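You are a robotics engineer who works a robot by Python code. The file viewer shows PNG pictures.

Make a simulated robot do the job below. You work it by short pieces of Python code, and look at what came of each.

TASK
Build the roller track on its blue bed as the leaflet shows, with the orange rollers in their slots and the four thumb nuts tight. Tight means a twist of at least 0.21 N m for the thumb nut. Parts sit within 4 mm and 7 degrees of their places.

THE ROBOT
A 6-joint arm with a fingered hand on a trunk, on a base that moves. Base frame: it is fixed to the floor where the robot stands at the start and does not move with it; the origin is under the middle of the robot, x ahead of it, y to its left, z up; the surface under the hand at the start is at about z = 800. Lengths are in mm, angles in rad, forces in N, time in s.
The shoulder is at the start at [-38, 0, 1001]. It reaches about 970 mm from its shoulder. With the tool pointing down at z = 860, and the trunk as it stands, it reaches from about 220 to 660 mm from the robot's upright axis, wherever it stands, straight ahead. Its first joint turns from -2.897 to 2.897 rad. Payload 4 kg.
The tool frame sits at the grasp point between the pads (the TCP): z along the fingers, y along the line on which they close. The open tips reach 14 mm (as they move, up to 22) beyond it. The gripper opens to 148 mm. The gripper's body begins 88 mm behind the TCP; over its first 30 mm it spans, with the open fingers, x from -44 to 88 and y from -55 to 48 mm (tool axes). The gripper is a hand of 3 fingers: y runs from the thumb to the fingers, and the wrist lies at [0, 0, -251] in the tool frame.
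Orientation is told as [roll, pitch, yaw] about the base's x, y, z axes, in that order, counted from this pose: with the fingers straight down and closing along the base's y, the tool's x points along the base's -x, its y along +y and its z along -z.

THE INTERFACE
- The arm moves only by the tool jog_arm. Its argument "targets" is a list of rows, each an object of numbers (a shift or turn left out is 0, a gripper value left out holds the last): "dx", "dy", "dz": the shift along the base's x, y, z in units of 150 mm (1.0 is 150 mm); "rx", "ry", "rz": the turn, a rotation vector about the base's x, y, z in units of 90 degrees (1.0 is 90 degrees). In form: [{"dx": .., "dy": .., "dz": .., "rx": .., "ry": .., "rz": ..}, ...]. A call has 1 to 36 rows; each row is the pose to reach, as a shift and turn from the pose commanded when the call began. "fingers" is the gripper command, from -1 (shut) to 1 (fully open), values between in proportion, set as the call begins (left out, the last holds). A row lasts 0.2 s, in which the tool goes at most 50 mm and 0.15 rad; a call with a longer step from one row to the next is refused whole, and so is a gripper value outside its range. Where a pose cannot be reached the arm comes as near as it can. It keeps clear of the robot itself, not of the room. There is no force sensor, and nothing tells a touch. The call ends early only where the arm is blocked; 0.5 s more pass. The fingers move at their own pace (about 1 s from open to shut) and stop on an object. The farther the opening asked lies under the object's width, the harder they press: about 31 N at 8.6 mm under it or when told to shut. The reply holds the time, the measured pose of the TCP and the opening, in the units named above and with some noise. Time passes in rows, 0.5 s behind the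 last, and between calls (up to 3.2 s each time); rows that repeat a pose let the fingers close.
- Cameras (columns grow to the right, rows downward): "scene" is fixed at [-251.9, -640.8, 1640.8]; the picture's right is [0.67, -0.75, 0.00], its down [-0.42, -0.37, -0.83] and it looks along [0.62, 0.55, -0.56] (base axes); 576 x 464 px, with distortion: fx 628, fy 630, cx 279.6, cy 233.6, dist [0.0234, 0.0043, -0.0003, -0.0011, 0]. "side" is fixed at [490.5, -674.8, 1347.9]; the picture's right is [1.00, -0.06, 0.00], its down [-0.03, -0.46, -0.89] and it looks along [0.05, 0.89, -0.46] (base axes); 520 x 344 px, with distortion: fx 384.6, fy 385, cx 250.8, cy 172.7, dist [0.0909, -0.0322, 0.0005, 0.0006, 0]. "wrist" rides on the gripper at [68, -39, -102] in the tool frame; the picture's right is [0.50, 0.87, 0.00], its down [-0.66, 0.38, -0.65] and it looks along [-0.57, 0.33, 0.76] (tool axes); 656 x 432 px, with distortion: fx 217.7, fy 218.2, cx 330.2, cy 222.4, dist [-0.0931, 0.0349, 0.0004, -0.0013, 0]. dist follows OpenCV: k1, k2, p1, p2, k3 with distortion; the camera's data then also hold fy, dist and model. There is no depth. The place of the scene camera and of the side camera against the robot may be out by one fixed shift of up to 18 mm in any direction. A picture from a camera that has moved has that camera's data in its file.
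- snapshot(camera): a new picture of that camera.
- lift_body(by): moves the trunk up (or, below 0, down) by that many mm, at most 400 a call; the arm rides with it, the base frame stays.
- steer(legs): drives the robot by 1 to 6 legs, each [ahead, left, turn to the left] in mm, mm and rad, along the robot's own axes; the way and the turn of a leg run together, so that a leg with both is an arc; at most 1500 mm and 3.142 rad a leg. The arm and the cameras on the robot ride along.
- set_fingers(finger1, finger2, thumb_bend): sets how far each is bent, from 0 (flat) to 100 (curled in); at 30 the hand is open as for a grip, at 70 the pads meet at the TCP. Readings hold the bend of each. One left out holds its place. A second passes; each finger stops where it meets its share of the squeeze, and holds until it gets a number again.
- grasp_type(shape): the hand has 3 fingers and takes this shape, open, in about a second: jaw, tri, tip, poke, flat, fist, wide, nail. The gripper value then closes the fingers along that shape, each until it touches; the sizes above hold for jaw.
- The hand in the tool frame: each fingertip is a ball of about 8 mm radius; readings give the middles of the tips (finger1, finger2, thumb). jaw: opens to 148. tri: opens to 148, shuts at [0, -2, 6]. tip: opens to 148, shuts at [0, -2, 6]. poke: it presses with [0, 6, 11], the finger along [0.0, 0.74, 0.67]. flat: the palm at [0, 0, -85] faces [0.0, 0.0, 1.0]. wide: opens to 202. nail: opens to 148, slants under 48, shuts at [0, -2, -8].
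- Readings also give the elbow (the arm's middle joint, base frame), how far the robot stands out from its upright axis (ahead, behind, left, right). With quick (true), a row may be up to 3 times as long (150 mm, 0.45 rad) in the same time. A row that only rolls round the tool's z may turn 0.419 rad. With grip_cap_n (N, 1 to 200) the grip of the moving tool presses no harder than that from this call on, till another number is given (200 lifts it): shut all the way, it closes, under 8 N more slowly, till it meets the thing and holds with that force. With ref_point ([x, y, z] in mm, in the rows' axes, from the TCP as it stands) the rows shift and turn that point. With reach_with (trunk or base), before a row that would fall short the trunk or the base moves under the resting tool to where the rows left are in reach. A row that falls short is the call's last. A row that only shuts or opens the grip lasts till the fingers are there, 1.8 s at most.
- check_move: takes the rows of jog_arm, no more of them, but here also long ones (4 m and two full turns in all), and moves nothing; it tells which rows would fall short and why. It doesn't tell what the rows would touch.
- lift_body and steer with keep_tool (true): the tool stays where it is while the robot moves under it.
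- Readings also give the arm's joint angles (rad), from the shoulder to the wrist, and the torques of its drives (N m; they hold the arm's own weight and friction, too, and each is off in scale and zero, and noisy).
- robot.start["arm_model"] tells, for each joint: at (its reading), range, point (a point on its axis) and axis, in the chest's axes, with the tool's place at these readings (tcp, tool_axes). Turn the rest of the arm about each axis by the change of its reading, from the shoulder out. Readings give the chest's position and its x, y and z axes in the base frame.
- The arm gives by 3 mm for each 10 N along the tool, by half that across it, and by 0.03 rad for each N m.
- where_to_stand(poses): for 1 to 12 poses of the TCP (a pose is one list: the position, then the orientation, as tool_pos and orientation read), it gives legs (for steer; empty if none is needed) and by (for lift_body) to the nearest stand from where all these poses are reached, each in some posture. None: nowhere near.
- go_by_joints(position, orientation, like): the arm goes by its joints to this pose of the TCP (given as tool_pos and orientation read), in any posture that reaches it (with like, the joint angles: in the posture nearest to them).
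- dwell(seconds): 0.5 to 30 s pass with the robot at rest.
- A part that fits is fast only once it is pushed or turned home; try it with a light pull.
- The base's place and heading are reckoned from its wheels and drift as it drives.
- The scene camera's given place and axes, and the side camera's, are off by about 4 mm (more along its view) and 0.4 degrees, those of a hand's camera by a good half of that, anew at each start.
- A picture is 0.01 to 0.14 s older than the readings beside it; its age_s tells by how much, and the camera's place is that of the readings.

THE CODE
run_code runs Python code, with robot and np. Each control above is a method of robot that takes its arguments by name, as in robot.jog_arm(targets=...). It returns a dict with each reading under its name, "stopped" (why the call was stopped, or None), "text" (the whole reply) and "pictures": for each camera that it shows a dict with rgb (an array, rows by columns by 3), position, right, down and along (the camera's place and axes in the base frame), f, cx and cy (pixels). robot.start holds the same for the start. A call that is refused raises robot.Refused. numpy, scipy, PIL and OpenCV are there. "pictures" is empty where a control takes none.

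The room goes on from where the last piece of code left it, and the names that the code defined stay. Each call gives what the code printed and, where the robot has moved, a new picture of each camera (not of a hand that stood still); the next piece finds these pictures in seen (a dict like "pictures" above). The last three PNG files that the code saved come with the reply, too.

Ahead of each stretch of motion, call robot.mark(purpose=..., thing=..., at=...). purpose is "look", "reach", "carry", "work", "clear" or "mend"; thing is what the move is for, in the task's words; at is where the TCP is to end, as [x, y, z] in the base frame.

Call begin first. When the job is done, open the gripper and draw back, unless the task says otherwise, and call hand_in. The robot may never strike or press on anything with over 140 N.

Request:
begin()

```text
The code runs in /workdir/runs/start0.
time: 0.0
tool_pos: [409.0, 137.5, 1146.8]
orientation: [0.0, -0.001, 0.001]
gripper_width: 147.8
shape: jaw
bend: [30.0, 30.0, 30.0]
fingertips: [[70.7, 40.6, 6.4], [-71.4, 40.8, 6.2], [0.7, -82.1, 6.2]]
joint angles: [-0.36, 0.044, 0.0, 1.332, -0.07, 1.581, -1.218]
joint torques: [-1.09, -12.23, -1.22, -6.79, -0.22, -0.1, 0.14]
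elbow: [85.8, 19.7, 1354.8]
trunk travel left (down, up): [-150.0, 167.0]
robot x, y, heading: [0.0, 1.1, 0.0]
stands out: [493.0, 316.0, 334.0, 260.0]
chest position: [-66.5, 0.0, 1007.4]
chest axes: [[0.9806, 0.0, -0.196], [0.0, 1.0, 0.0], [0.196, 0.0, 0.9806]]
at 0 s; pictures: scene, wrist, side
```

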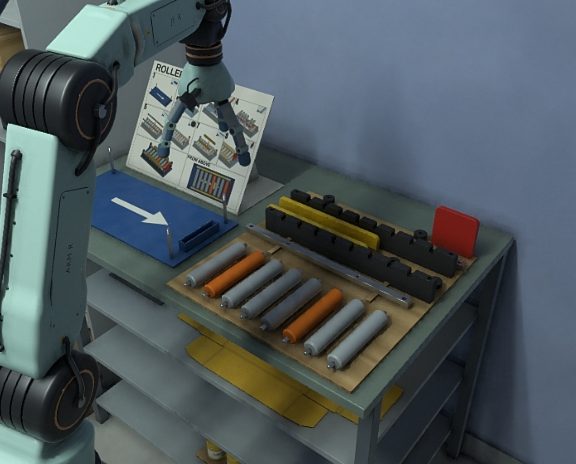

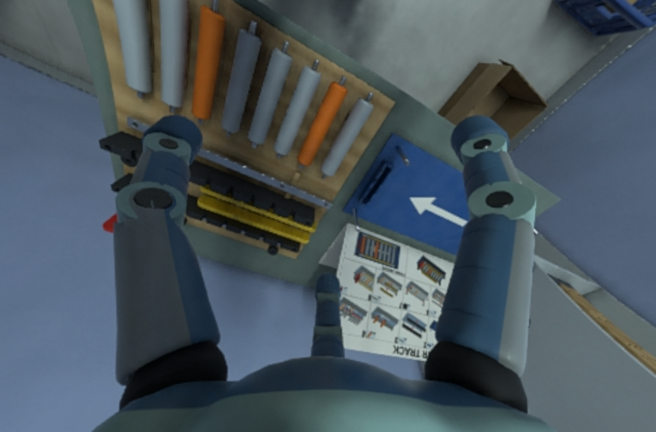

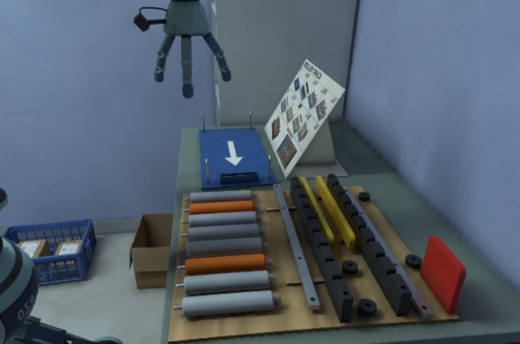

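```python
import cv2, numpy as np
from PIL import Image
print(robot.start.keys())
for k,v in robot.start.items():
    if k not in('pictures','text'): print(k,v)
P=robot.start['pictures']
for k,p in P.items():
    print(k,{a:(b if a!='rgb' else b.shape) for a,b in p.items()})
def crop(p,box,s,name):
    im=Image.fromarray(p['rgb'] if isinstance(p,dict) else p).crop(box)
    im=im.resize((int(im.width*s),int(im.height*s)),Image.BICUBIC); im.save(name)
crop(P['scene'],(120,50,300,230),6,'a.png')
crop(P['wrist'],(310,210,480,380),6,'b.png')
crop(P['side'],(160,40,480,344),4,'c.png')
```

```text
dict_keys(['stopped', 'text', 'time', 'tool_pos', 'orientation', 'gripper_width', 'shape', 'bend', 'fingertips', 'joint angles', 'joint torques', 'elbow', 'trunk travel left (down, up)', 'robot x, y, heading', 'stands out', 'chest position', 'chest axes', 'pictures', 'arm_model'])
stopped None
time 0.0
tool_pos [409.0, 137.5, 1146.8]
orientation [0.0, -0.001, 0.001]
gripper_width 147.8
shape jaw
bend [30.0, 30.0, 30.0]
fingertips [[70.7, 40.6, 6.4], [-71.4, 40.8, 6.2], [0.7, -82.1, 6.2]]
joint angles [-0.36, 0.044, 0.0, 1.332, -0.07, 1.581, -1.218]
joint torques [-1.09, -12.23, -1.22, -6.79, -0.22, -0.1, 0.14]
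elbow [85.8, 19.7, 1354.8]
trunk travel left (down, up) [-150.0, 167.0]
robot x, y, heading [0.0, 1.1, 0.0]
stands out [493.0, 316.0, 334.0, 260.0]
chest position [-66.5, 0.0, 1007.4]
chest axes [[0.9806, 0.0, -0.196], [0.0, 1.0, 0.0], [0.196, 0.0, 0.9806]]
arm_model {'at': [-0.36024, 0.04381, 0.0, 1.33116, -0.06929, 1.58127, -1.21754], 'range': [[-2.86234, 2.86234], [-1.46608, 2.05949], [0.0, 0.0], [0.03491, 2.56563], [-2.86234, 2.86234], [-2.00713, 2.00713], [-3.00197, 3.00197]], 'point': [[30.0, 0.0, -167.5], [30.0, 0.0, 0.0], [34.6, 1.7, 112.2], [80.9, 19.2, 372.4], [175.5, 54.8, 431.2], [391.2, 136.1, 476.9], [405.0, 136.1, 408.3]], 'axis': [[0.0, 0.0, -1.0], [-0.3525, 0.9358, 0.0], [0.0, 0.0, 0.0], [-0.3525, 0.9358, 0.0], [0.9179, 0.3458, 0.1945], [-0.3391, 0.9383, -0.0679], [0.1964, 0.0, -0.9805]], 'slides': [False, False, False, False, False, False, False], 'tcp': [440.4, 136.1, 231.1], 'tool_axes': [[-0.9805, 0.0001, -0.1964], [0.0001, 1.0, 0.0], [0.1964, 0.0, -0.9805]]}
scene {'position': array([-251.9, -640.8, 1640.8]), 'right': array([ 0.6662, -0.7458,  0.    ]), 'down': array([-0.4167, -0.3722, -0.8294]), 'along': array([ 0.6185,  0.5525, -0.5587]), 'f': 628.0, 'cx': 279.6, 'cy': 233.6, 'fy': 630.0, 'dist': array([ 0.0234,  0.0043, -0.0003, -0.0011,  0.    ]), 'model': 'radial', 'age_s': 0.025, 'rgb': (464, 576, 3)}
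wrist {'position': array([ 342.9,   96.2, 1248.8]), 'right': array([-4.999e-01,  8.661e-01,  6.000e-04]), 'down': array([0.6552, 0.3778, 0.6542]), 'along': array([ 0.5663,  0.3275, -0.7564]), 'f': 217.7, 'cx': 330.2, 'cy': 222.4, 'fy': 218.2, 'dist': array([-0.0931,  0.0349,  0.0004, -0.0013,  0.    ]), 'model': 'radial', 'age_s': 0.025, 'rgb': (432, 656, 3)}
side {'position': array([ 490.5, -674.8, 1347.9]), 'right': array([ 0.9982, -0.0608,  0.    ]), 'down': array([-0.0279, -0.4577, -0.8887]), 'along': array([ 0.054 ,  0.887 , -0.4585]), 'f': 384.6, 'cx': 250.8, 'cy': 172.7, 'fy': 385.0, 'dist': array([ 0.0909, -0.0322,  0.0005,  0.0006,  0.    ]), 'model': 'radial', 'age_s': 0.03, 'rgb': (344, 520, 3)}
at 0 s; pictures: a.png, b.png, c.png
```

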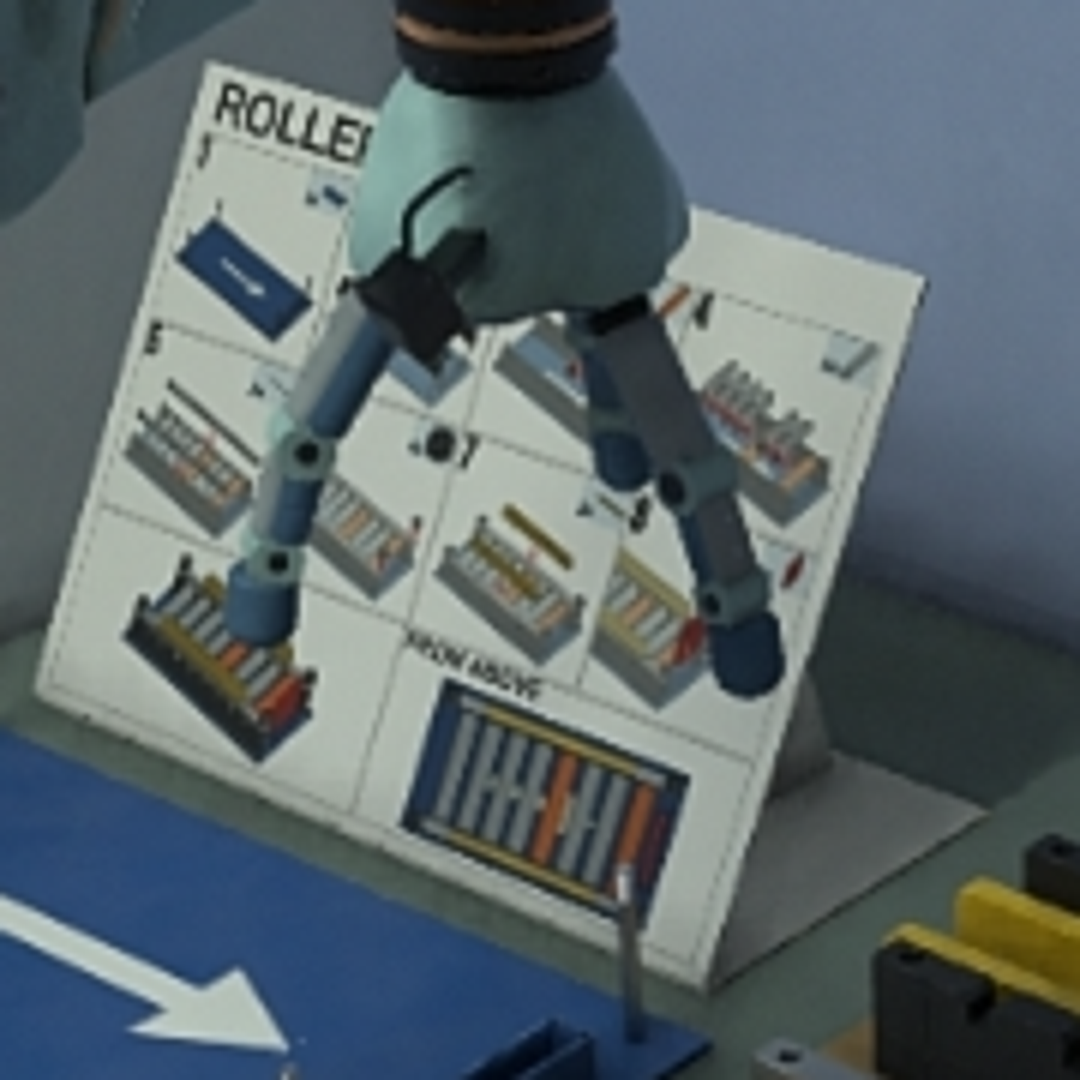

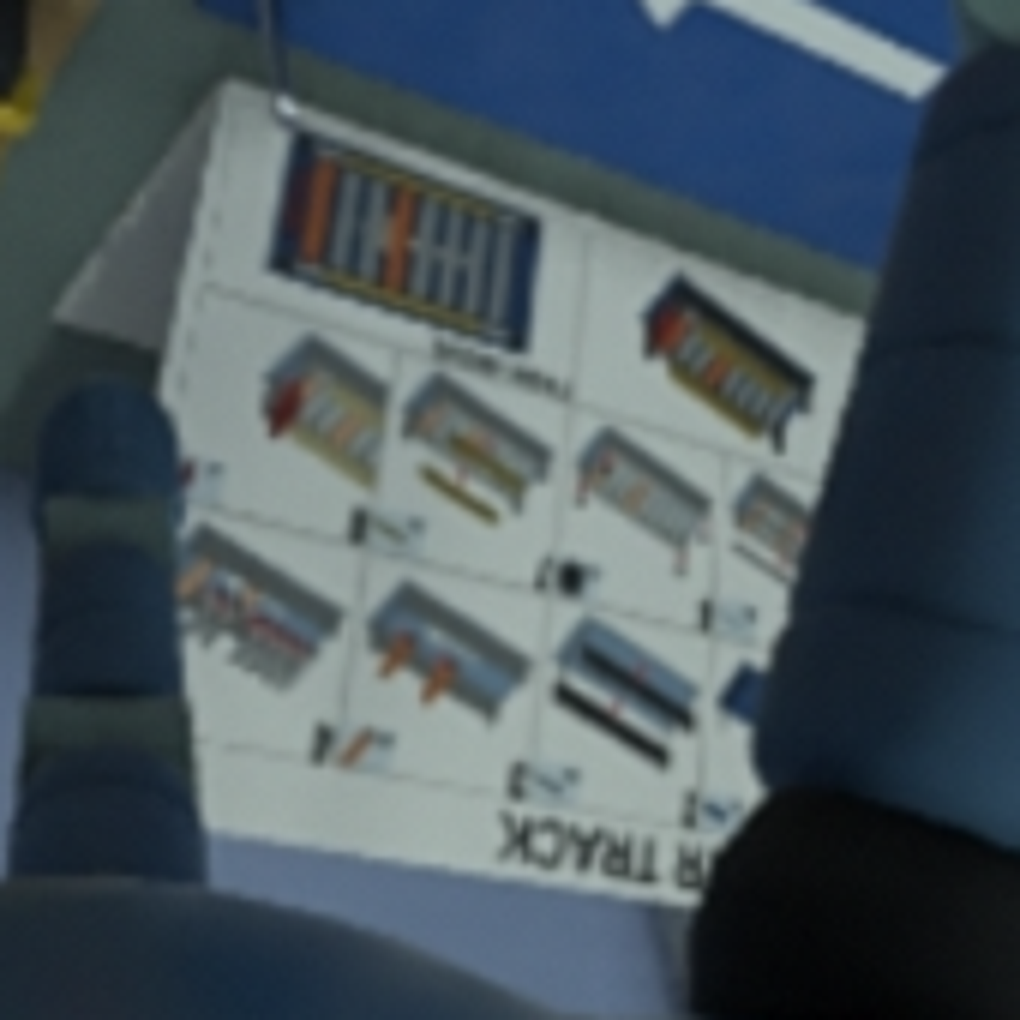

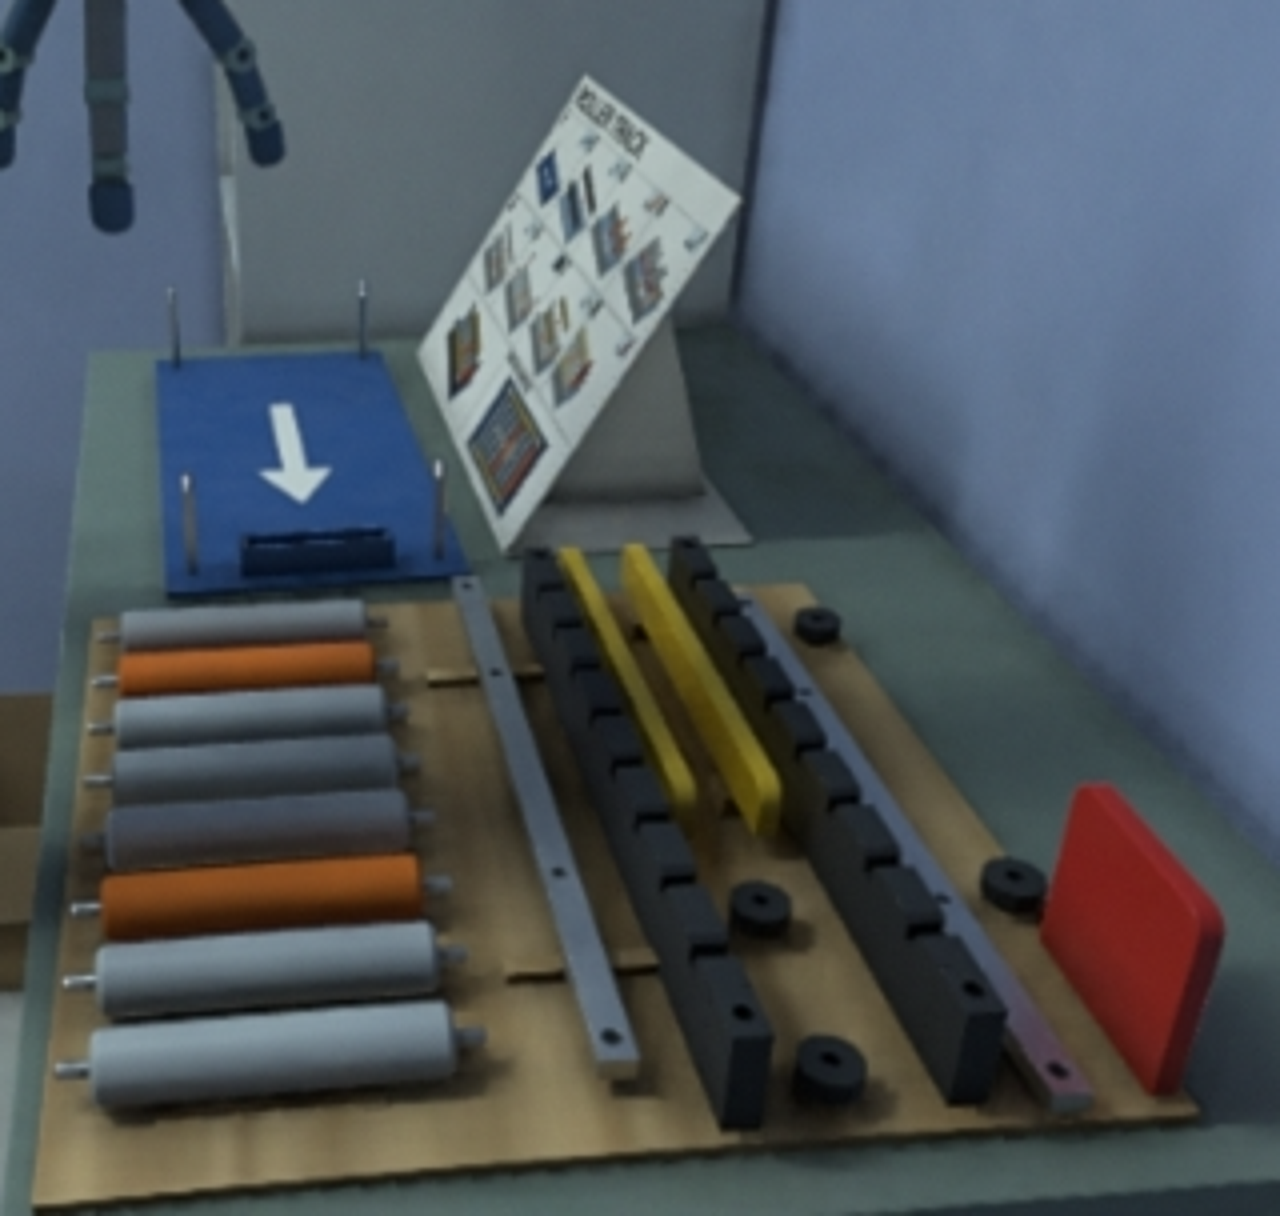

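```python
import time
def avg(cam,n=8):
    ps=[]
    for i in range(n):
        r=robot.snapshot(camera=cam)
        ps.append(r['pictures'][cam])
    p=dict(ps[-1]); p['rgb']=np.clip(np.mean([q['rgb'].astype(float) for q in ps],0)+.5,0,255).astype(np.uint8)
    for k in('position','right','down','along'): p[k]=np.mean([q[k] for q in ps],0)
    return p
def Kd(p): return np.array([[p['f'],0,p['cx']],[0,p['fy'],p['cy']],[0,0,1.]]),np.array(p['dist'],float)
def Rm(p): return np.array([p['right'],p['down'],p['along']],float)
def proj(p,X):
    X=np.asarray(X,float); sh=X.shape[:-1]; X=X.reshape(-1,3)
    c=(X-p['position'])@Rm(p).T
    x=c[:,0]/c[:,2]; y=c[:,1]/c[:,2]; k1,k2,p1,p2,k3=p['dist']; r2=x*x+y*y
    d=1+k1*r2+k2*r2*r2+k3*r2**3
    u=x*d+2*p1*x*y+p2*(r2+2*x*x); v=y*d+p1*(r2+2*y*y)+2*p2*x*y
    return np.stack([p['f']*u+p['cx'],p['fy']*v+p['cy']],-1).reshape(*sh,2)
def ray(p,uv):
    K,D=Kd(p)
    n=cv2.undistortPointsIter(np.array(uv,float).reshape(-1,1,2),K,D,None,None,(3,100,1e-10)).reshape(-1,2)
    d=np.c_[n,np.ones(len(n))]@Rm(p); d/=np.linalg.norm(d,axis=1)[:,None]
    return d[0] if np.ndim(uv)==1 else d
def onz(p,uv,z):
    d=ray(p,uv); return p['position']+d*((z-p['position'][2])/d[...,2])[...,None]
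def tri(*obs):
    A=np.zeros((3,3));b=np.zeros(3)
    for p,uv in obs:
        d=ray(p,uv);M=np.eye(3)-np.outer(d,d);A+=M;b+=M@p['position']
    X=np.linalg.solve(A,b)
    return X,[np.round(proj(p,X)-uv,1) for p,uv in obs]
from PIL import ImageDraw
def zoom(p,box,s,name,pts=None,grid=10,gain=1,gam=1):
    rgb=p['rgb'] if isinstance(p,dict) else p
    rgb=(np.clip((rgb/255.*gain),0,1)**gam*255).astype(np.uint8)
    im=Image.fromarray(rgb).crop(box)
    im=im.resize((int(im.width*s),int(im.height*s)),Image.BICUBIC)
    d=ImageDraw.Draw(im)
    if grid:
        for u in range(-(-box[0]//grid)*grid,box[2],grid):
            x=(u-box[0]+.5)*s; d.line([x,0,x,8],fill=(255,255,0)); d.text((x+2,8),str(u),fill=(255,255,0))
        for v in range(-(-box[1]//grid)*grid,box[3],grid):
            y=(v-box[1]+.5)*s; d.line([0,y,8,y],fill=(255,255,0)); d.text((10,y-5),str(v),fill=(255,255,0))
    if pts is not None:
        for u,v in np.reshape(pts,(-1,2)):
            x=(u-box[0]+.5)*s;y=(v-box[1]+.5)*s; d.ellipse([x-2,y-2,x+2,y+2],outline=(255,0,255))
    im.save(name); return im
def ortho(p,z,x0,x1,y0,y1,s,name=None,gain=1,gam=1,grid=20,pts=None):
    # up = +x, left = +y
    xs=np.arange(x1,x0,-1/s); ys=np.arange(y1,y0,-1/s)
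    X,Y=np.meshgrid(xs,ys,indexing='ij')
    uv=proj(p,np.stack([X,Y,np.full_like(X,z)],-1)).astype(np.float32)
    rgb=cv2.remap(p['rgb'],uv[...,0],uv[...,1],cv2.INTER_CUBIC)
    rgb=(np.clip((rgb/255.*gain),0,1)**gam*255).astype(np.uint8)
    im=Image.fromarray(rgb); d=ImageDraw.Draw(im)
    if grid:
        for x in np.arange(np.ceil(x0/grid)*grid,x1,grid):
            r=(x1-x)*s; d.line([0,r,8,r],fill=(255,255,0)); d.text((10,r-5),'%d'%x,fill=(255,255,0))
        for y in np.arange(np.ceil(y0/grid)*grid,y1,grid):
            c=(y1-y)*s; d.line([c,0,c,8],fill=(255,255,0)); d.text((c-8,10),'%d'%y,fill=(255,255,0))
    if pts is not None:
        for q in pts:
            r=(x1-q[0])*s;c=(y1-q[1])*s; d.ellipse([c-2,r-2,c+2,r+2],outline=(255,0,255))
    if name: im.save(name)
    return im
t=time.time()
S0=avg('scene');D0=avg('side');W0=avg('wrist')
print(time.time()-t, robot.snapshot(camera='side')['time'])
zoom(S0,(160,170,490,400),4.5,'a.png',gam=.75,grid=20)
zoom(W0,(90,0,400,280),4.5,'b.png',gam=.7,grid=20)
zoom(D0,(260,160,480,335),6.5,'c.png',gam=.7,grid=20)
import datetime;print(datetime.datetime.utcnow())
```

```text
Traceback (most recent call last):
  File "code2", line 69, in <module>
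    print(time.time()-t, robot.snapshot(camera='side')['time'])
                         ~~~~~~~~~~~~~~~~~~~~~~~~~~~~~^^^^^^^^
KeyError: 'time'
at 0 s; pictures: none, as the robot has not moved
```

```python
print(time.time()-t, robot.snapshot(camera='side').keys())
zoom(S0,(160,170,490,400),4.5,'a.png',gam=.75,grid=20)
zoom(W0,(90,0,400,280),4.5,'b.png',gam=.7,grid=20)
zoom(D0,(260,160,480,335),6.5,'c.png',gam=.7,grid=20)
```

```text
25.42397975921631 dict_keys(['stopped', 'text', 'taken', 'pictures'])
at 0 s; pictures: a.png, b.png, c.png
```

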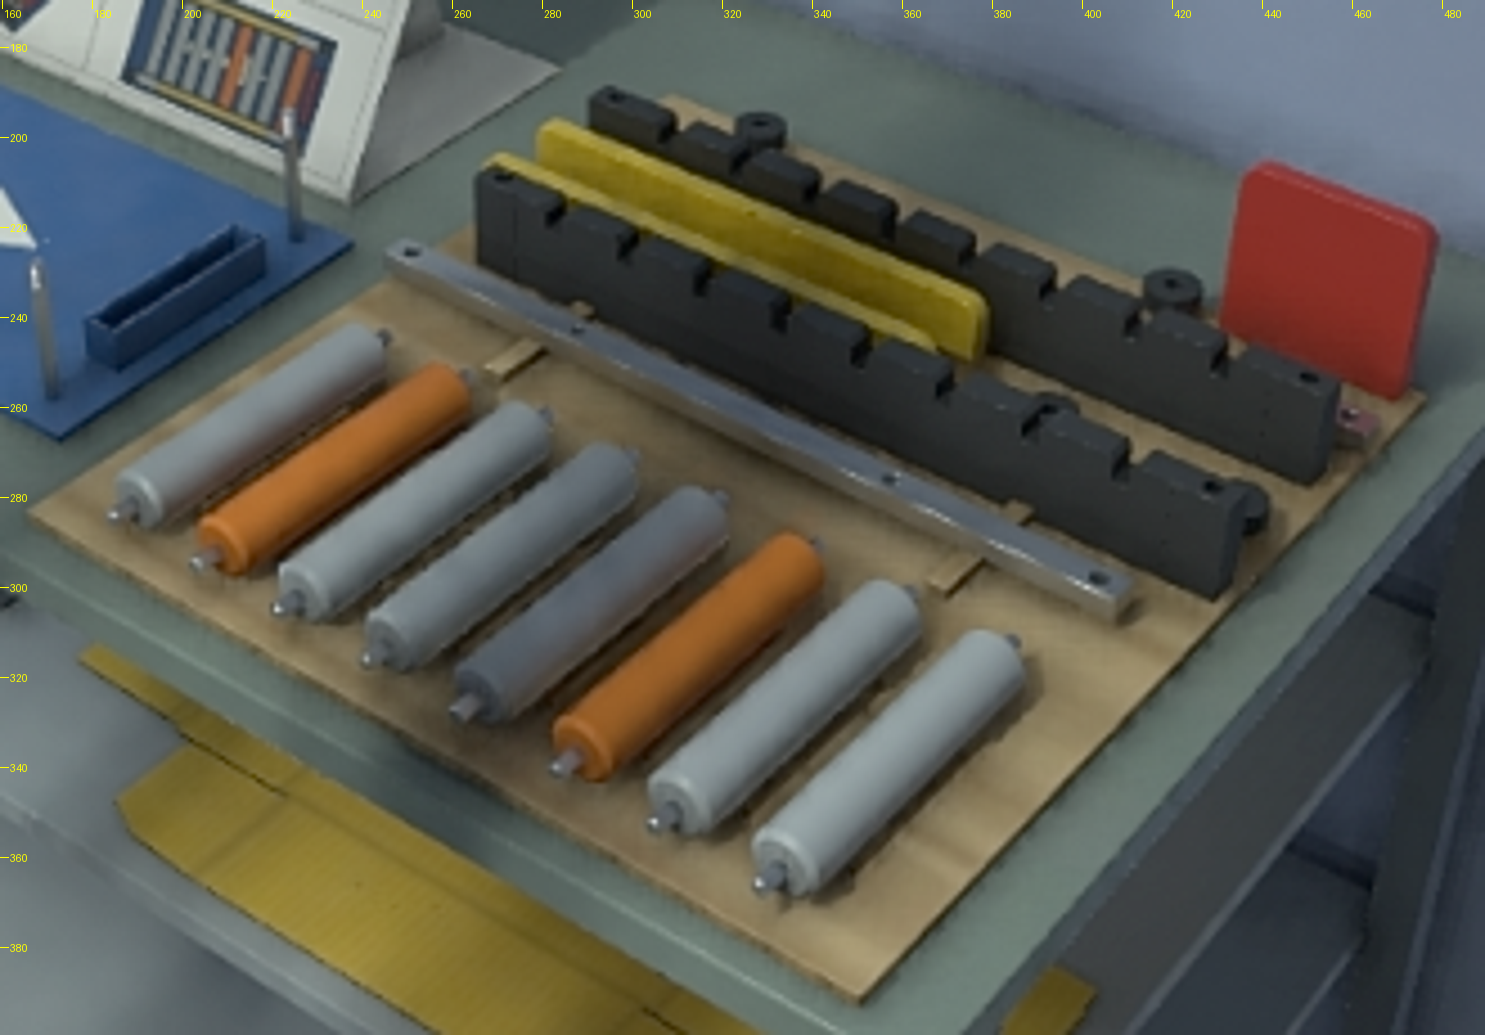

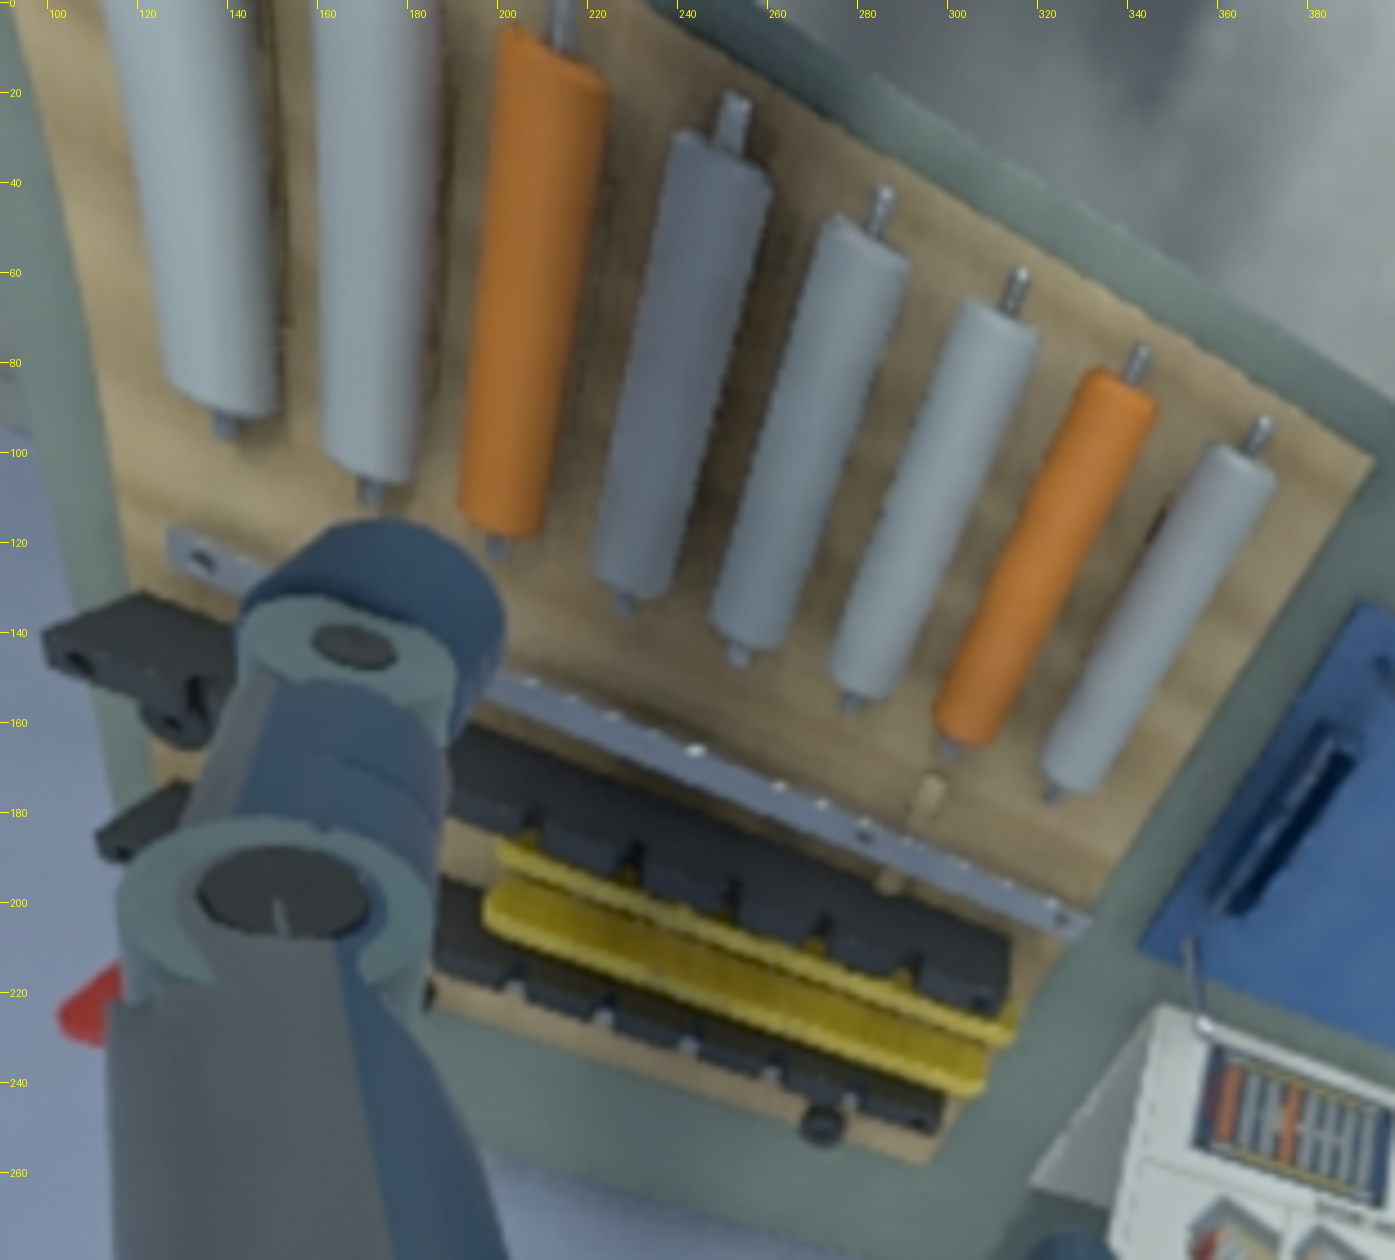

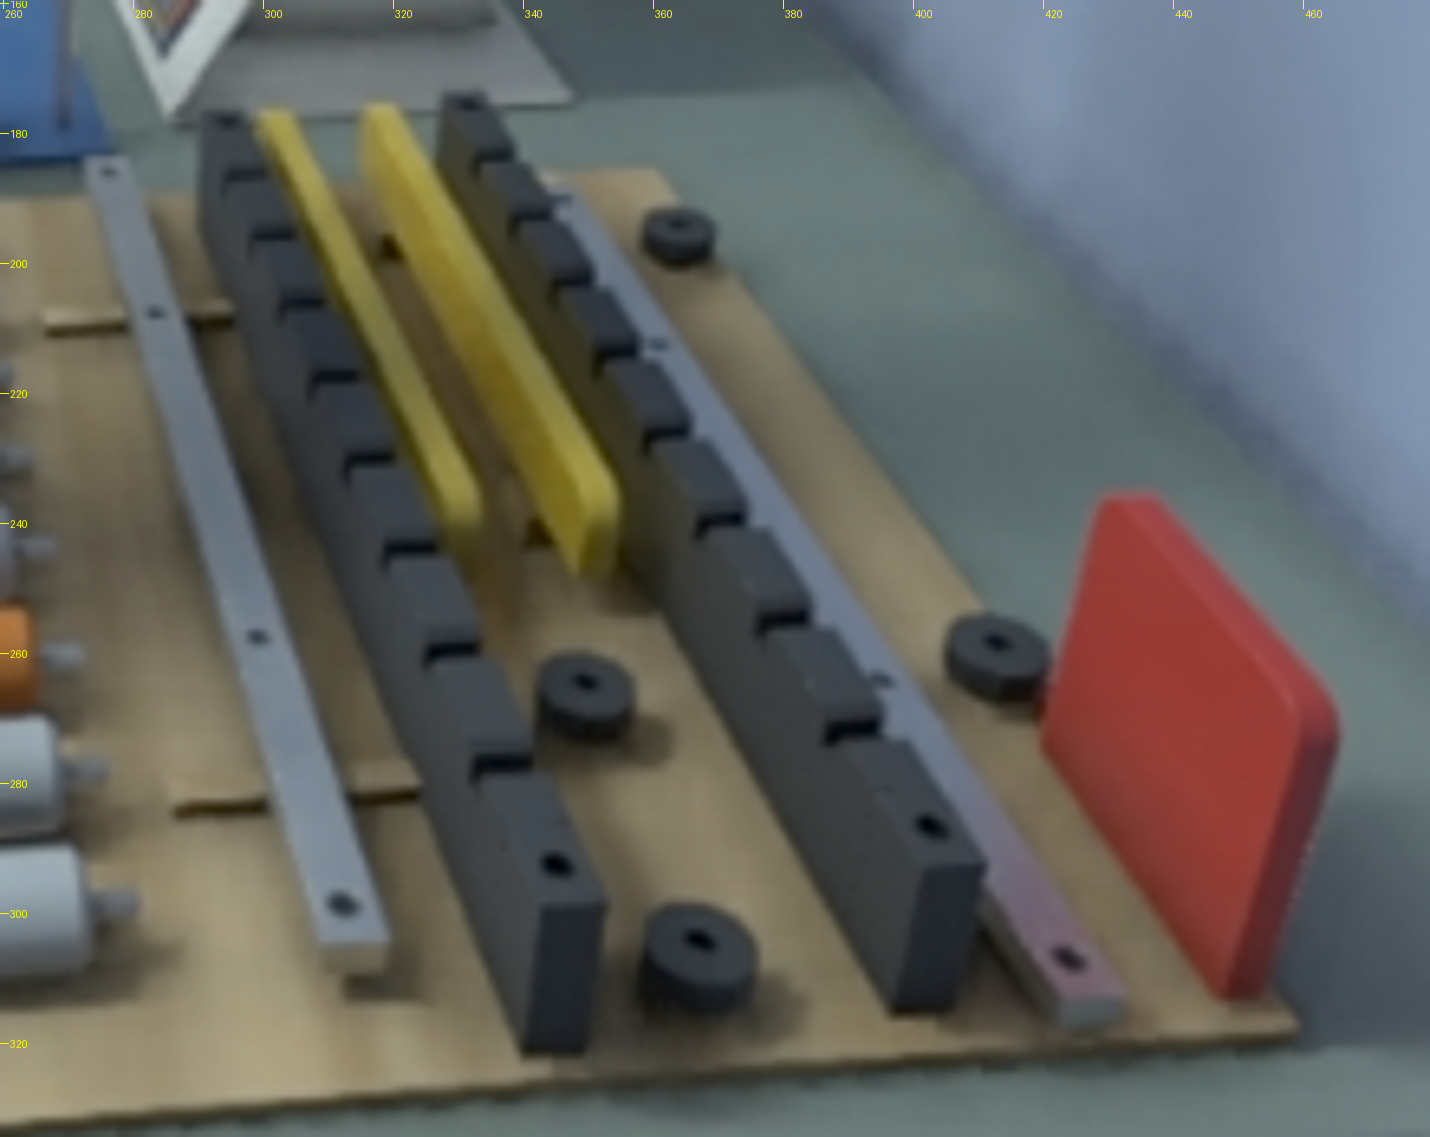

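```python
def Z(box,s): return lambda x,y:(box[0]+x/s-.5,box[1]+y/s-.5)
zs=Z((160,170),4.5); zw=Z((90,0),4.5); zd=Z((260,160),6.5)
F={
'railA_L':dict(s=zs(503,176),d=zd(229,121),w=zw(982,1003)),
'railA_R':dict(s=zs(1213,487),d=zd(556,864),w=zw(79,661)),
'railB_L':dict(s=zs(614,96),d=zd(467,103),w=zw(926,1124)),
'railB_R':dict(s=zs(1310,377),d=zd(932,826),w=zw(121,853)),
'strA_L':dict(s=zs(411,252),d=zd(108,172),w=zw(1062,917)),
'strA_l':dict(s=zs(577,329),d=zd(155,313),w=zw(865,836)),
'strA_r':dict(s=zs(890,479),d=zd(257,637)),
'strA_R':dict(s=zs(1100,578),d=zd(342,905),w=zw(202,560)),
'strB_R':dict(s=zs(1350,414),d=zd(1069,959)),
'nut1':dict(s=zs(760,124),d=zd(679,224),w=zw(821,1126)),
'nut2':dict(s=zs(1172,283),d=zd(997,642)),
'nut4':dict(d=zd(700,940),w=zw(171,722)),
}
C=dict(s=S0,d=D0,w=W0)
for k,o in F.items():
    X,e=tri(*[(C[c],uv) for c,uv in o.items()])
    s=''
    if 's' in o and 'd' in o: s=np.round(tri((S0,o['s']),(D0,o['d']))[0],1)
    print(k,np.round(X,1),e,s)
zoom(S0,(80,135,250,275),8,'a.png',gam=.75)
zoom(D0,(185,100,295,200),11,'b.png',gam=.75)
zoom(W0,(335,120,565,280),6,'c.png',gam=.7)
```

```text
railA_L [661.8 212.5 867.3] [array([-3.5,  0.6]), array([0.4, 0.7]), array([-2.8,  1.5])] [657.6 197.5 877.4]
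railA_R [ 680.2 -198.1  866.7] [array([-3.7,  0.6]), array([1.5, 2.3]), array([-3.4,  1.1])] [ 673.1 -208.2  879.6]
railB_L [763.8 225.4 865.6] [array([-3.9,  0.8]), array([0.9, 0.7]), array([-2.6,  1.3])] [755.5 206.1 878.4]
railB_R [ 781.7 -189.6  867.8] [array([-3.4,  0.6]), array([1.8, 2.1]), array([-2.7,  1.1])] [ 771.1 -200.8  881.9]
strA_L [614.9 233.5 834. ] [array([-3.1,  0.6]), array([-0. ,  0.5]), array([-2.6,  1.6])] [613.1 221.4 842.2]
strA_l [620.9 125.1 832.5] [array([-3.6,  0.6]), array([0.4, 0.8]), array([-2.8,  1.5])] [617.4 111.6 842.9]
strA_r [623.  -74.5 843.2] [array([-0.1, -0.6]), array([-0.2,  0.6])] [623.  -74.5 843.2]
strA_R [ 632.  -174.4  831.4] [array([-3.8,  0.6]), array([1.4, 1.9]), array([-3.3,  0.9])] [ 626.1 -184.9  844.5]
strB_R [ 811.  -206.7  841.3] [array([-0.1, -0.4]), array([-0.1,  0.6])] [ 811.  -206.7  841.3]
nut1 [841.1 181.7 829.8] [array([-3.3,  1.1]), array([0.5, 1.1]), array([-2.1,  1.9])] [832.6 165.2 843.3]
nut2 [844.7 -88.7 845.8] [array([-0. , -0.2]), array([-0. ,  0.2])] [844.7 -88.7 845.8]
nut4 [ 722.7 -185.6  829.3] [array([-0.8,  0.6]), array([-0.1,  0.8])]
at 0 s; pictures: a.png, b.png, c.png
```

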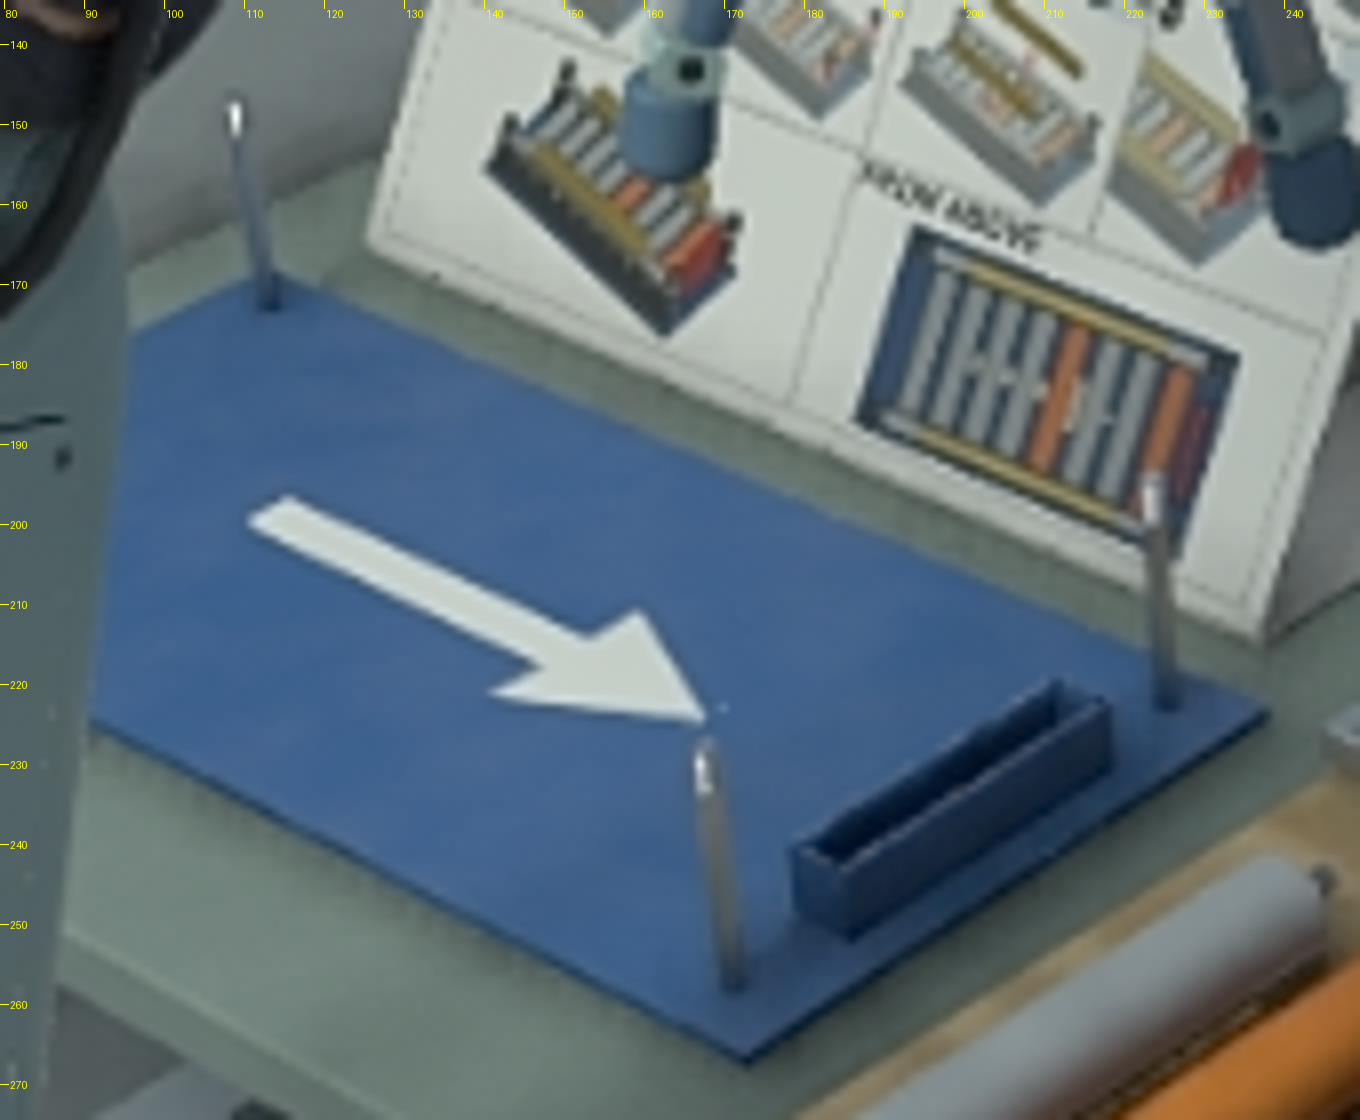

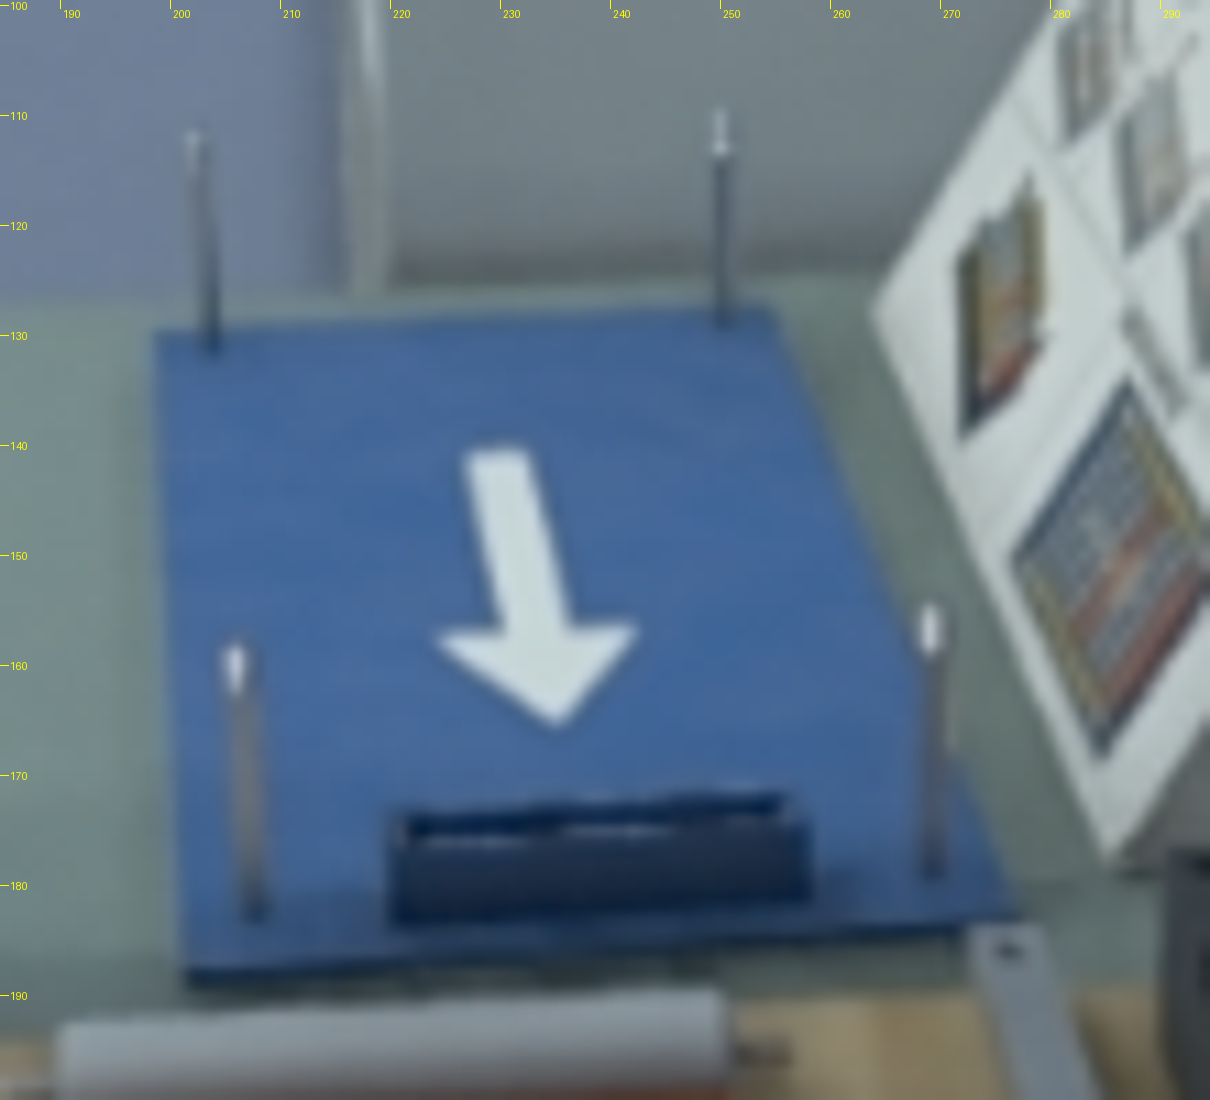

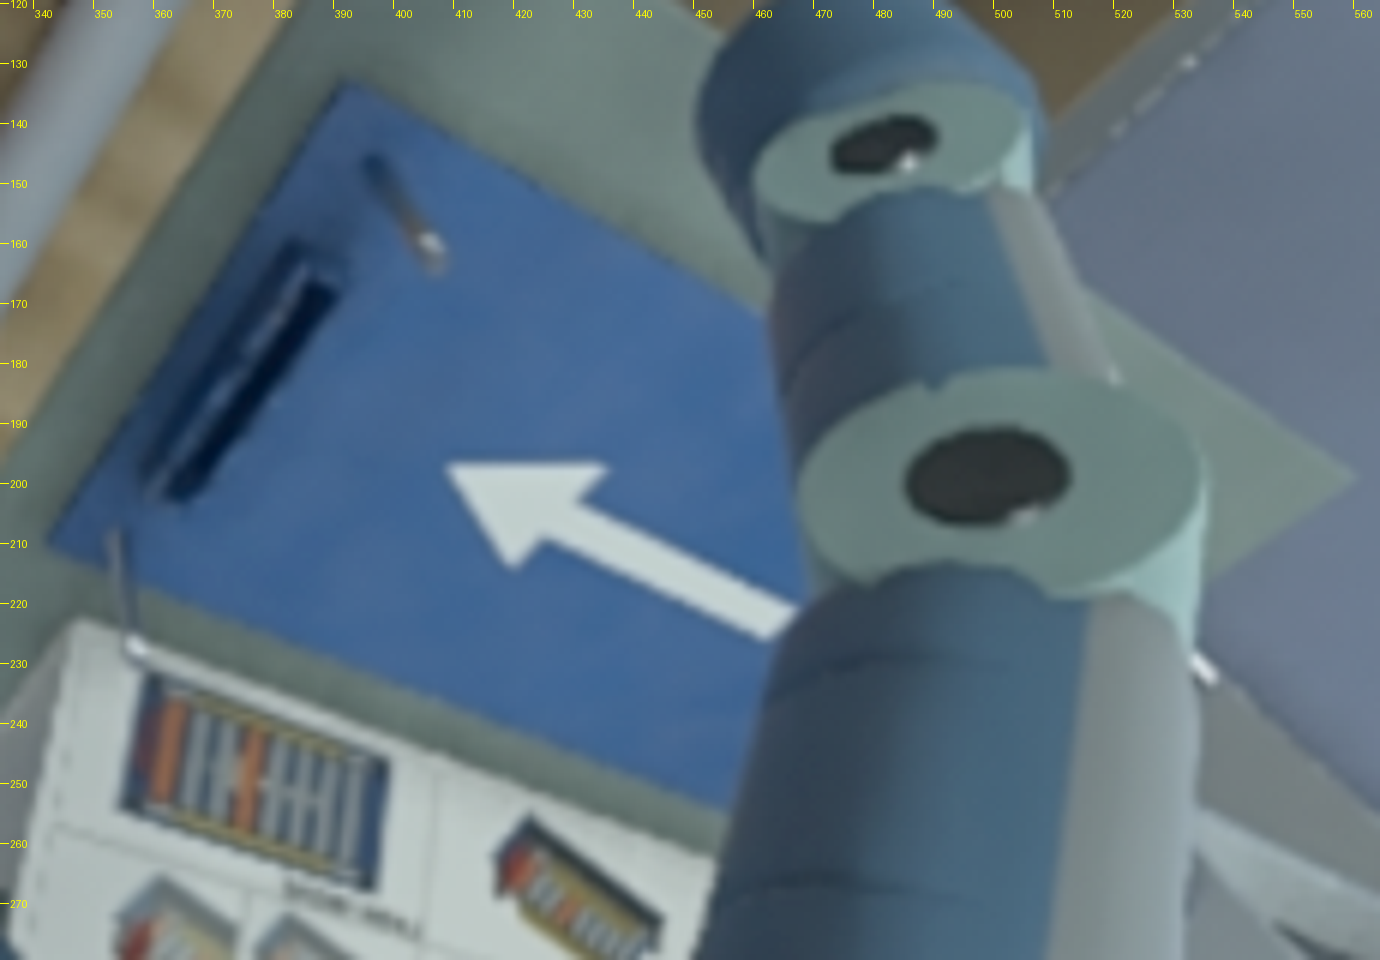

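```python
from scipy.optimize import least_squares
from scipy.spatial.transform import Rotation as Rot
zs2=Z((80,135),8); zd2=Z((185,100),11); zw2=Z((335,120),6)
F.update({
'arr_tip':dict(s=zs2(710,722),d=zd2(556,729),w=zw2(443,464)),
'arr_near':dict(s=zs2(485,693),d=zd2(433,636),w=zw2(612,463)),
'arr_far':dict(s=zs2(640,608),d=zd2(642,624),w=zw2(513,573)),
'arr_tn':dict(s=zs2(246,521),d=zd2(464,453)),
'arr_tf':dict(s=zs2(288,495),d=zd2(526,449),w=zw2(765,642)),
'stNR_b':dict(s=zs2(733,986),d=zd2(255,917),w=zw2(372,160)),
'stFR_b':dict(s=zs2(1167,706),d=zd2(932,875),w=zw2(113,532)),
'stFL_b':dict(s=zs2(269,306),d=zd2(722,324)),
'stNR_t':dict(s=zs2(704,741),d=zd2(235,646),w=zw2(439,266)),
'stFR_t':dict(s=zs2(1151,474),d=zd2(930,604),w=zw2(139,662)),
'stFL_t':dict(s=zs2(233,96),d=zd2(720,108)),
'bed_NR':dict(s=zs2(747,1055),d=zd2(184,970),w=zw2(346,79)),
'bed_FR':dict(s=zs2(1271,708),d=zd2(1025,914),w=zw2(46,543)),
'brd_NL':dict(s=zs(27,512),w=zw(1378,458)),
'brd_FL':dict(s=zs(671,93),d=zd(656,169),w=zw(925,1165)),
'brd_FR':dict(s=zs(1427,396),d=zd(1298,1020)),
})
def adj(p,dp,dr):
    q=dict(p); R=Rot.from_rotvec(dr).as_matrix()
    q['position']=p['position']+dp
    for k in('right','down','along'): q[k]=R@p[k]
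    return q
names=list(F)
X0=np.array([tri(*[(C[c],uv) for c,uv in F[k].items()])[0] for k in names])
def cams(x):
    return dict(s=adj(S0,x[0:3]+x[3:6],x[6:9]),d=adj(D0,x[0:3]+x[9:12],x[12:15]),w=adj(W0,x[15:18],x[18:21]))
def res(x):
    c=cams(x); X=x[21:].reshape(-1,3); r=[]
    for i,k in enumerate(names):
        for cc,uv in F[k].items(): r+=list((proj(c[cc],X[i])-uv)/.35)
    r+=list(x[0:3]/10)+list(x[3:6]/3)+list(x[6:9]/.005)+list(x[9:12]/3)+list(x[12:15]/.005)+list(x[15:18]/1.5)+list(x[18:21]/.004)
    I=lambda k:X[names.index(k)]
    for g in (['railA_L','railA_R','railB_L','railB_R'],['strA_L','strA_l','strA_r','strA_R','strB_R'],['arr_tip','arr_near','arr_far','arr_tn','arr_tf','bed_NR','bed_FR','stNR_b','stFR_b','stFL_b'],['brd_NL','brd_FL','brd_FR']):
        z=np.array([I(k)[2] for k in g]); r+=list((z-z.mean())/.5)
    return np.array(r)
sol=least_squares(res,np.r_[np.zeros(21),X0.ravel()],loss='soft_l1',x_scale='jac')
np.set_printoptions(suppress=True,precision=3,linewidth=160)
print(sol.x[:21],sol.cost)
CC=cams(sol.x); PX=dict(zip(names,sol.x[21:].reshape(-1,3)))
for k in names: print(k,np.round(PX[k],1),[np.round(proj(CC[c],PX[k])-uv,1) for c,uv in F[k].items()])
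for a,b in(('railA_L','railA_R'),('railB_L','railB_R'),('strA_L','strA_R'),('strA_l','strA_r'),('stFL_b','stFR_b'),('stFR_b','stNR_b')):
    d=PX[a]-PX[b];print(a,b,np.linalg.norm(d),np.degrees(np.arctan2(-d[0],d[1])))
```

```text
[-3.58   3.583 -2.019 -0.525  3.115 -0.666  0.001  0.003  0.004  0.214 -2.365  0.478 -0.001 -0.    -0.     0.076 -0.076  0.045  0.005  0.     0.001] 28.722465727104076
railA_L [658.5 219.5 863.4] [array([-0.1, -0. ]), array([-0. , -0.1]), array([-0.2,  0.1])]
railA_R [ 676.3 -191.6  863.5] [array([-0.1, -0.1]), array([0. , 0.1]), array([-0., -0.])]
railB_L [759.4 230.9 863.3] [array([-0.3, -0.1]), array([ 0. , -0.3]), array([-0.7, -0.1])]
railB_R [ 778.1 -183.   864. ] [array([0.2, 0.1]), array([-0. ,  0.2]), array([ 0.3, -0. ])]
strA_L [612.4 242.  828. ] [array([0.2, 0.3]), array([-0.1,  0.1]), array([0.2, 0.3])]
strA_l [617.6 131.9 828. ] [array([-0.1,  0.2]), array([0., 0.]), array([-0. ,  0.1])]
strA_r [623.9 -56.8 828. ] [array([-0. ,  0.1]), array([0.1, 0. ])]
strA_R [ 628.3 -168.   827.9] [array([-0.2, -0. ]), array([ 0.4, -0.1]), array([-0. , -0.2])]
strB_R [ 815.7 -193.9  827.6] [array([ 2.1, -0.1]), array([-0.2, -0.2])]
nut1 [838.4 189.1 826.3] [array([0.1, 0.2]), array([-0.2,  0. ]), array([0. , 0.9])]
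nut2 [854.3 -67.1 826.2] [array([0. , 0.2]), array([ 0. , -0.1])]
nut4 [ 721.5 -183.6  826.9] [array([ 0., -0.]), array([ 0. , -0.1])]
arr_tip [504.1 414.7 808.8] [array([ 0.1, -0.1]), array([ 0.1, -0.3]), array([ 0.1, -0.2])]
arr_near [468.2 477.2 808.9] [array([0. , 0.1]), array([-0.1,  0. ]), array([0. , 0.2])]
arr_far [531.5 482.3 808.9] [array([-0.1, -0.3]), array([0., 0.]), array([-0.1, -0.2])]
arr_tn [479.7 615.8 809.1] [array([-0.2,  0.1]), array([0.3, 0.3])]
arr_tf [499.6 620.2 808.9] [array([ 0.1, -0.2]), array([0.2, 0.1]), array([ 0.1, -0.3])]
stNR_b [421.7 304.9 809. ] [array([0.2, 0.1]), array([-0.2,  0.2]), array([0.2, 0.2])]
stFR_b [601.8 317.5 809. ] [array([0.4, 0. ]), array([-0.1,  0.2]), array([0.4, 0.1])]
stFL_b [570.4 729.6 809. ] [array([-0.1, -0. ]), array([0.1, 0.1])]
stNR_t [421.8 305.3 889.7] [array([0. , 0.3]), array([ 0.2, -0.6]), array([ 0., -0.])]
stFR_t [600.4 318.5 889.8] [array([-0.1,  0.2]), array([ 0.2, -0.4]), array([-0.1, -0.1])]
stFL_t [569.5 727.5 889.1] [array([-0.,  0.]), array([ 0., -0.])]
bed_NR [404.4 278.4 808.8] [array([ 0.2, -0.3]), array([-0.3,  0.2]), array([0.1, 0. ])]
bed_FR [622.3 295.  808.8] [array([-0. , -0.2]), array([-0.7,  0.2]), array([-0.2,  0.2])]
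brd_NL [355.9 246.4 807.5] [array([-0.3, -0.2]), array([-0.3, -0.1])]
brd_FL [857.5 269.2 807.5] [array([0.2, 0.1]), array([ 0. , -0.3]), array([ 0.1, -0.2])]
brd_FR [ 878.2 -199.6  807.7] [array([-0.3, -0.4]), array([0. , 0.6])]
railA_L railA_R 411.5283588947607 2.486402522200329
railB_L railB_R 414.3571103481233 2.5782094664187487
strA_L strA_R 410.3022334405671 2.2227584394999726
strA_l strA_r 188.80544440975126 1.914544703264176
stFL_b stFR_b 413.2501748136215 4.347955457784104
stFR_b stNR_b 180.54982535844647 -85.97876081622054
at 0 s; pictures: none, as the robot has not moved
```

```python
ortho(CC['d'],863.5,600,900,-240,280,2.8,'a.png',gam=.65)
ortho(CC['s'],863.5,600,900,-240,280,2.8,'b.png',gam=.65)
ortho(CC['w'],863.5,600,900,-240,280,2.8,'c.png',gam=.65)
```

```text
at 0 s; pictures: a.png, b.png, c.png
```

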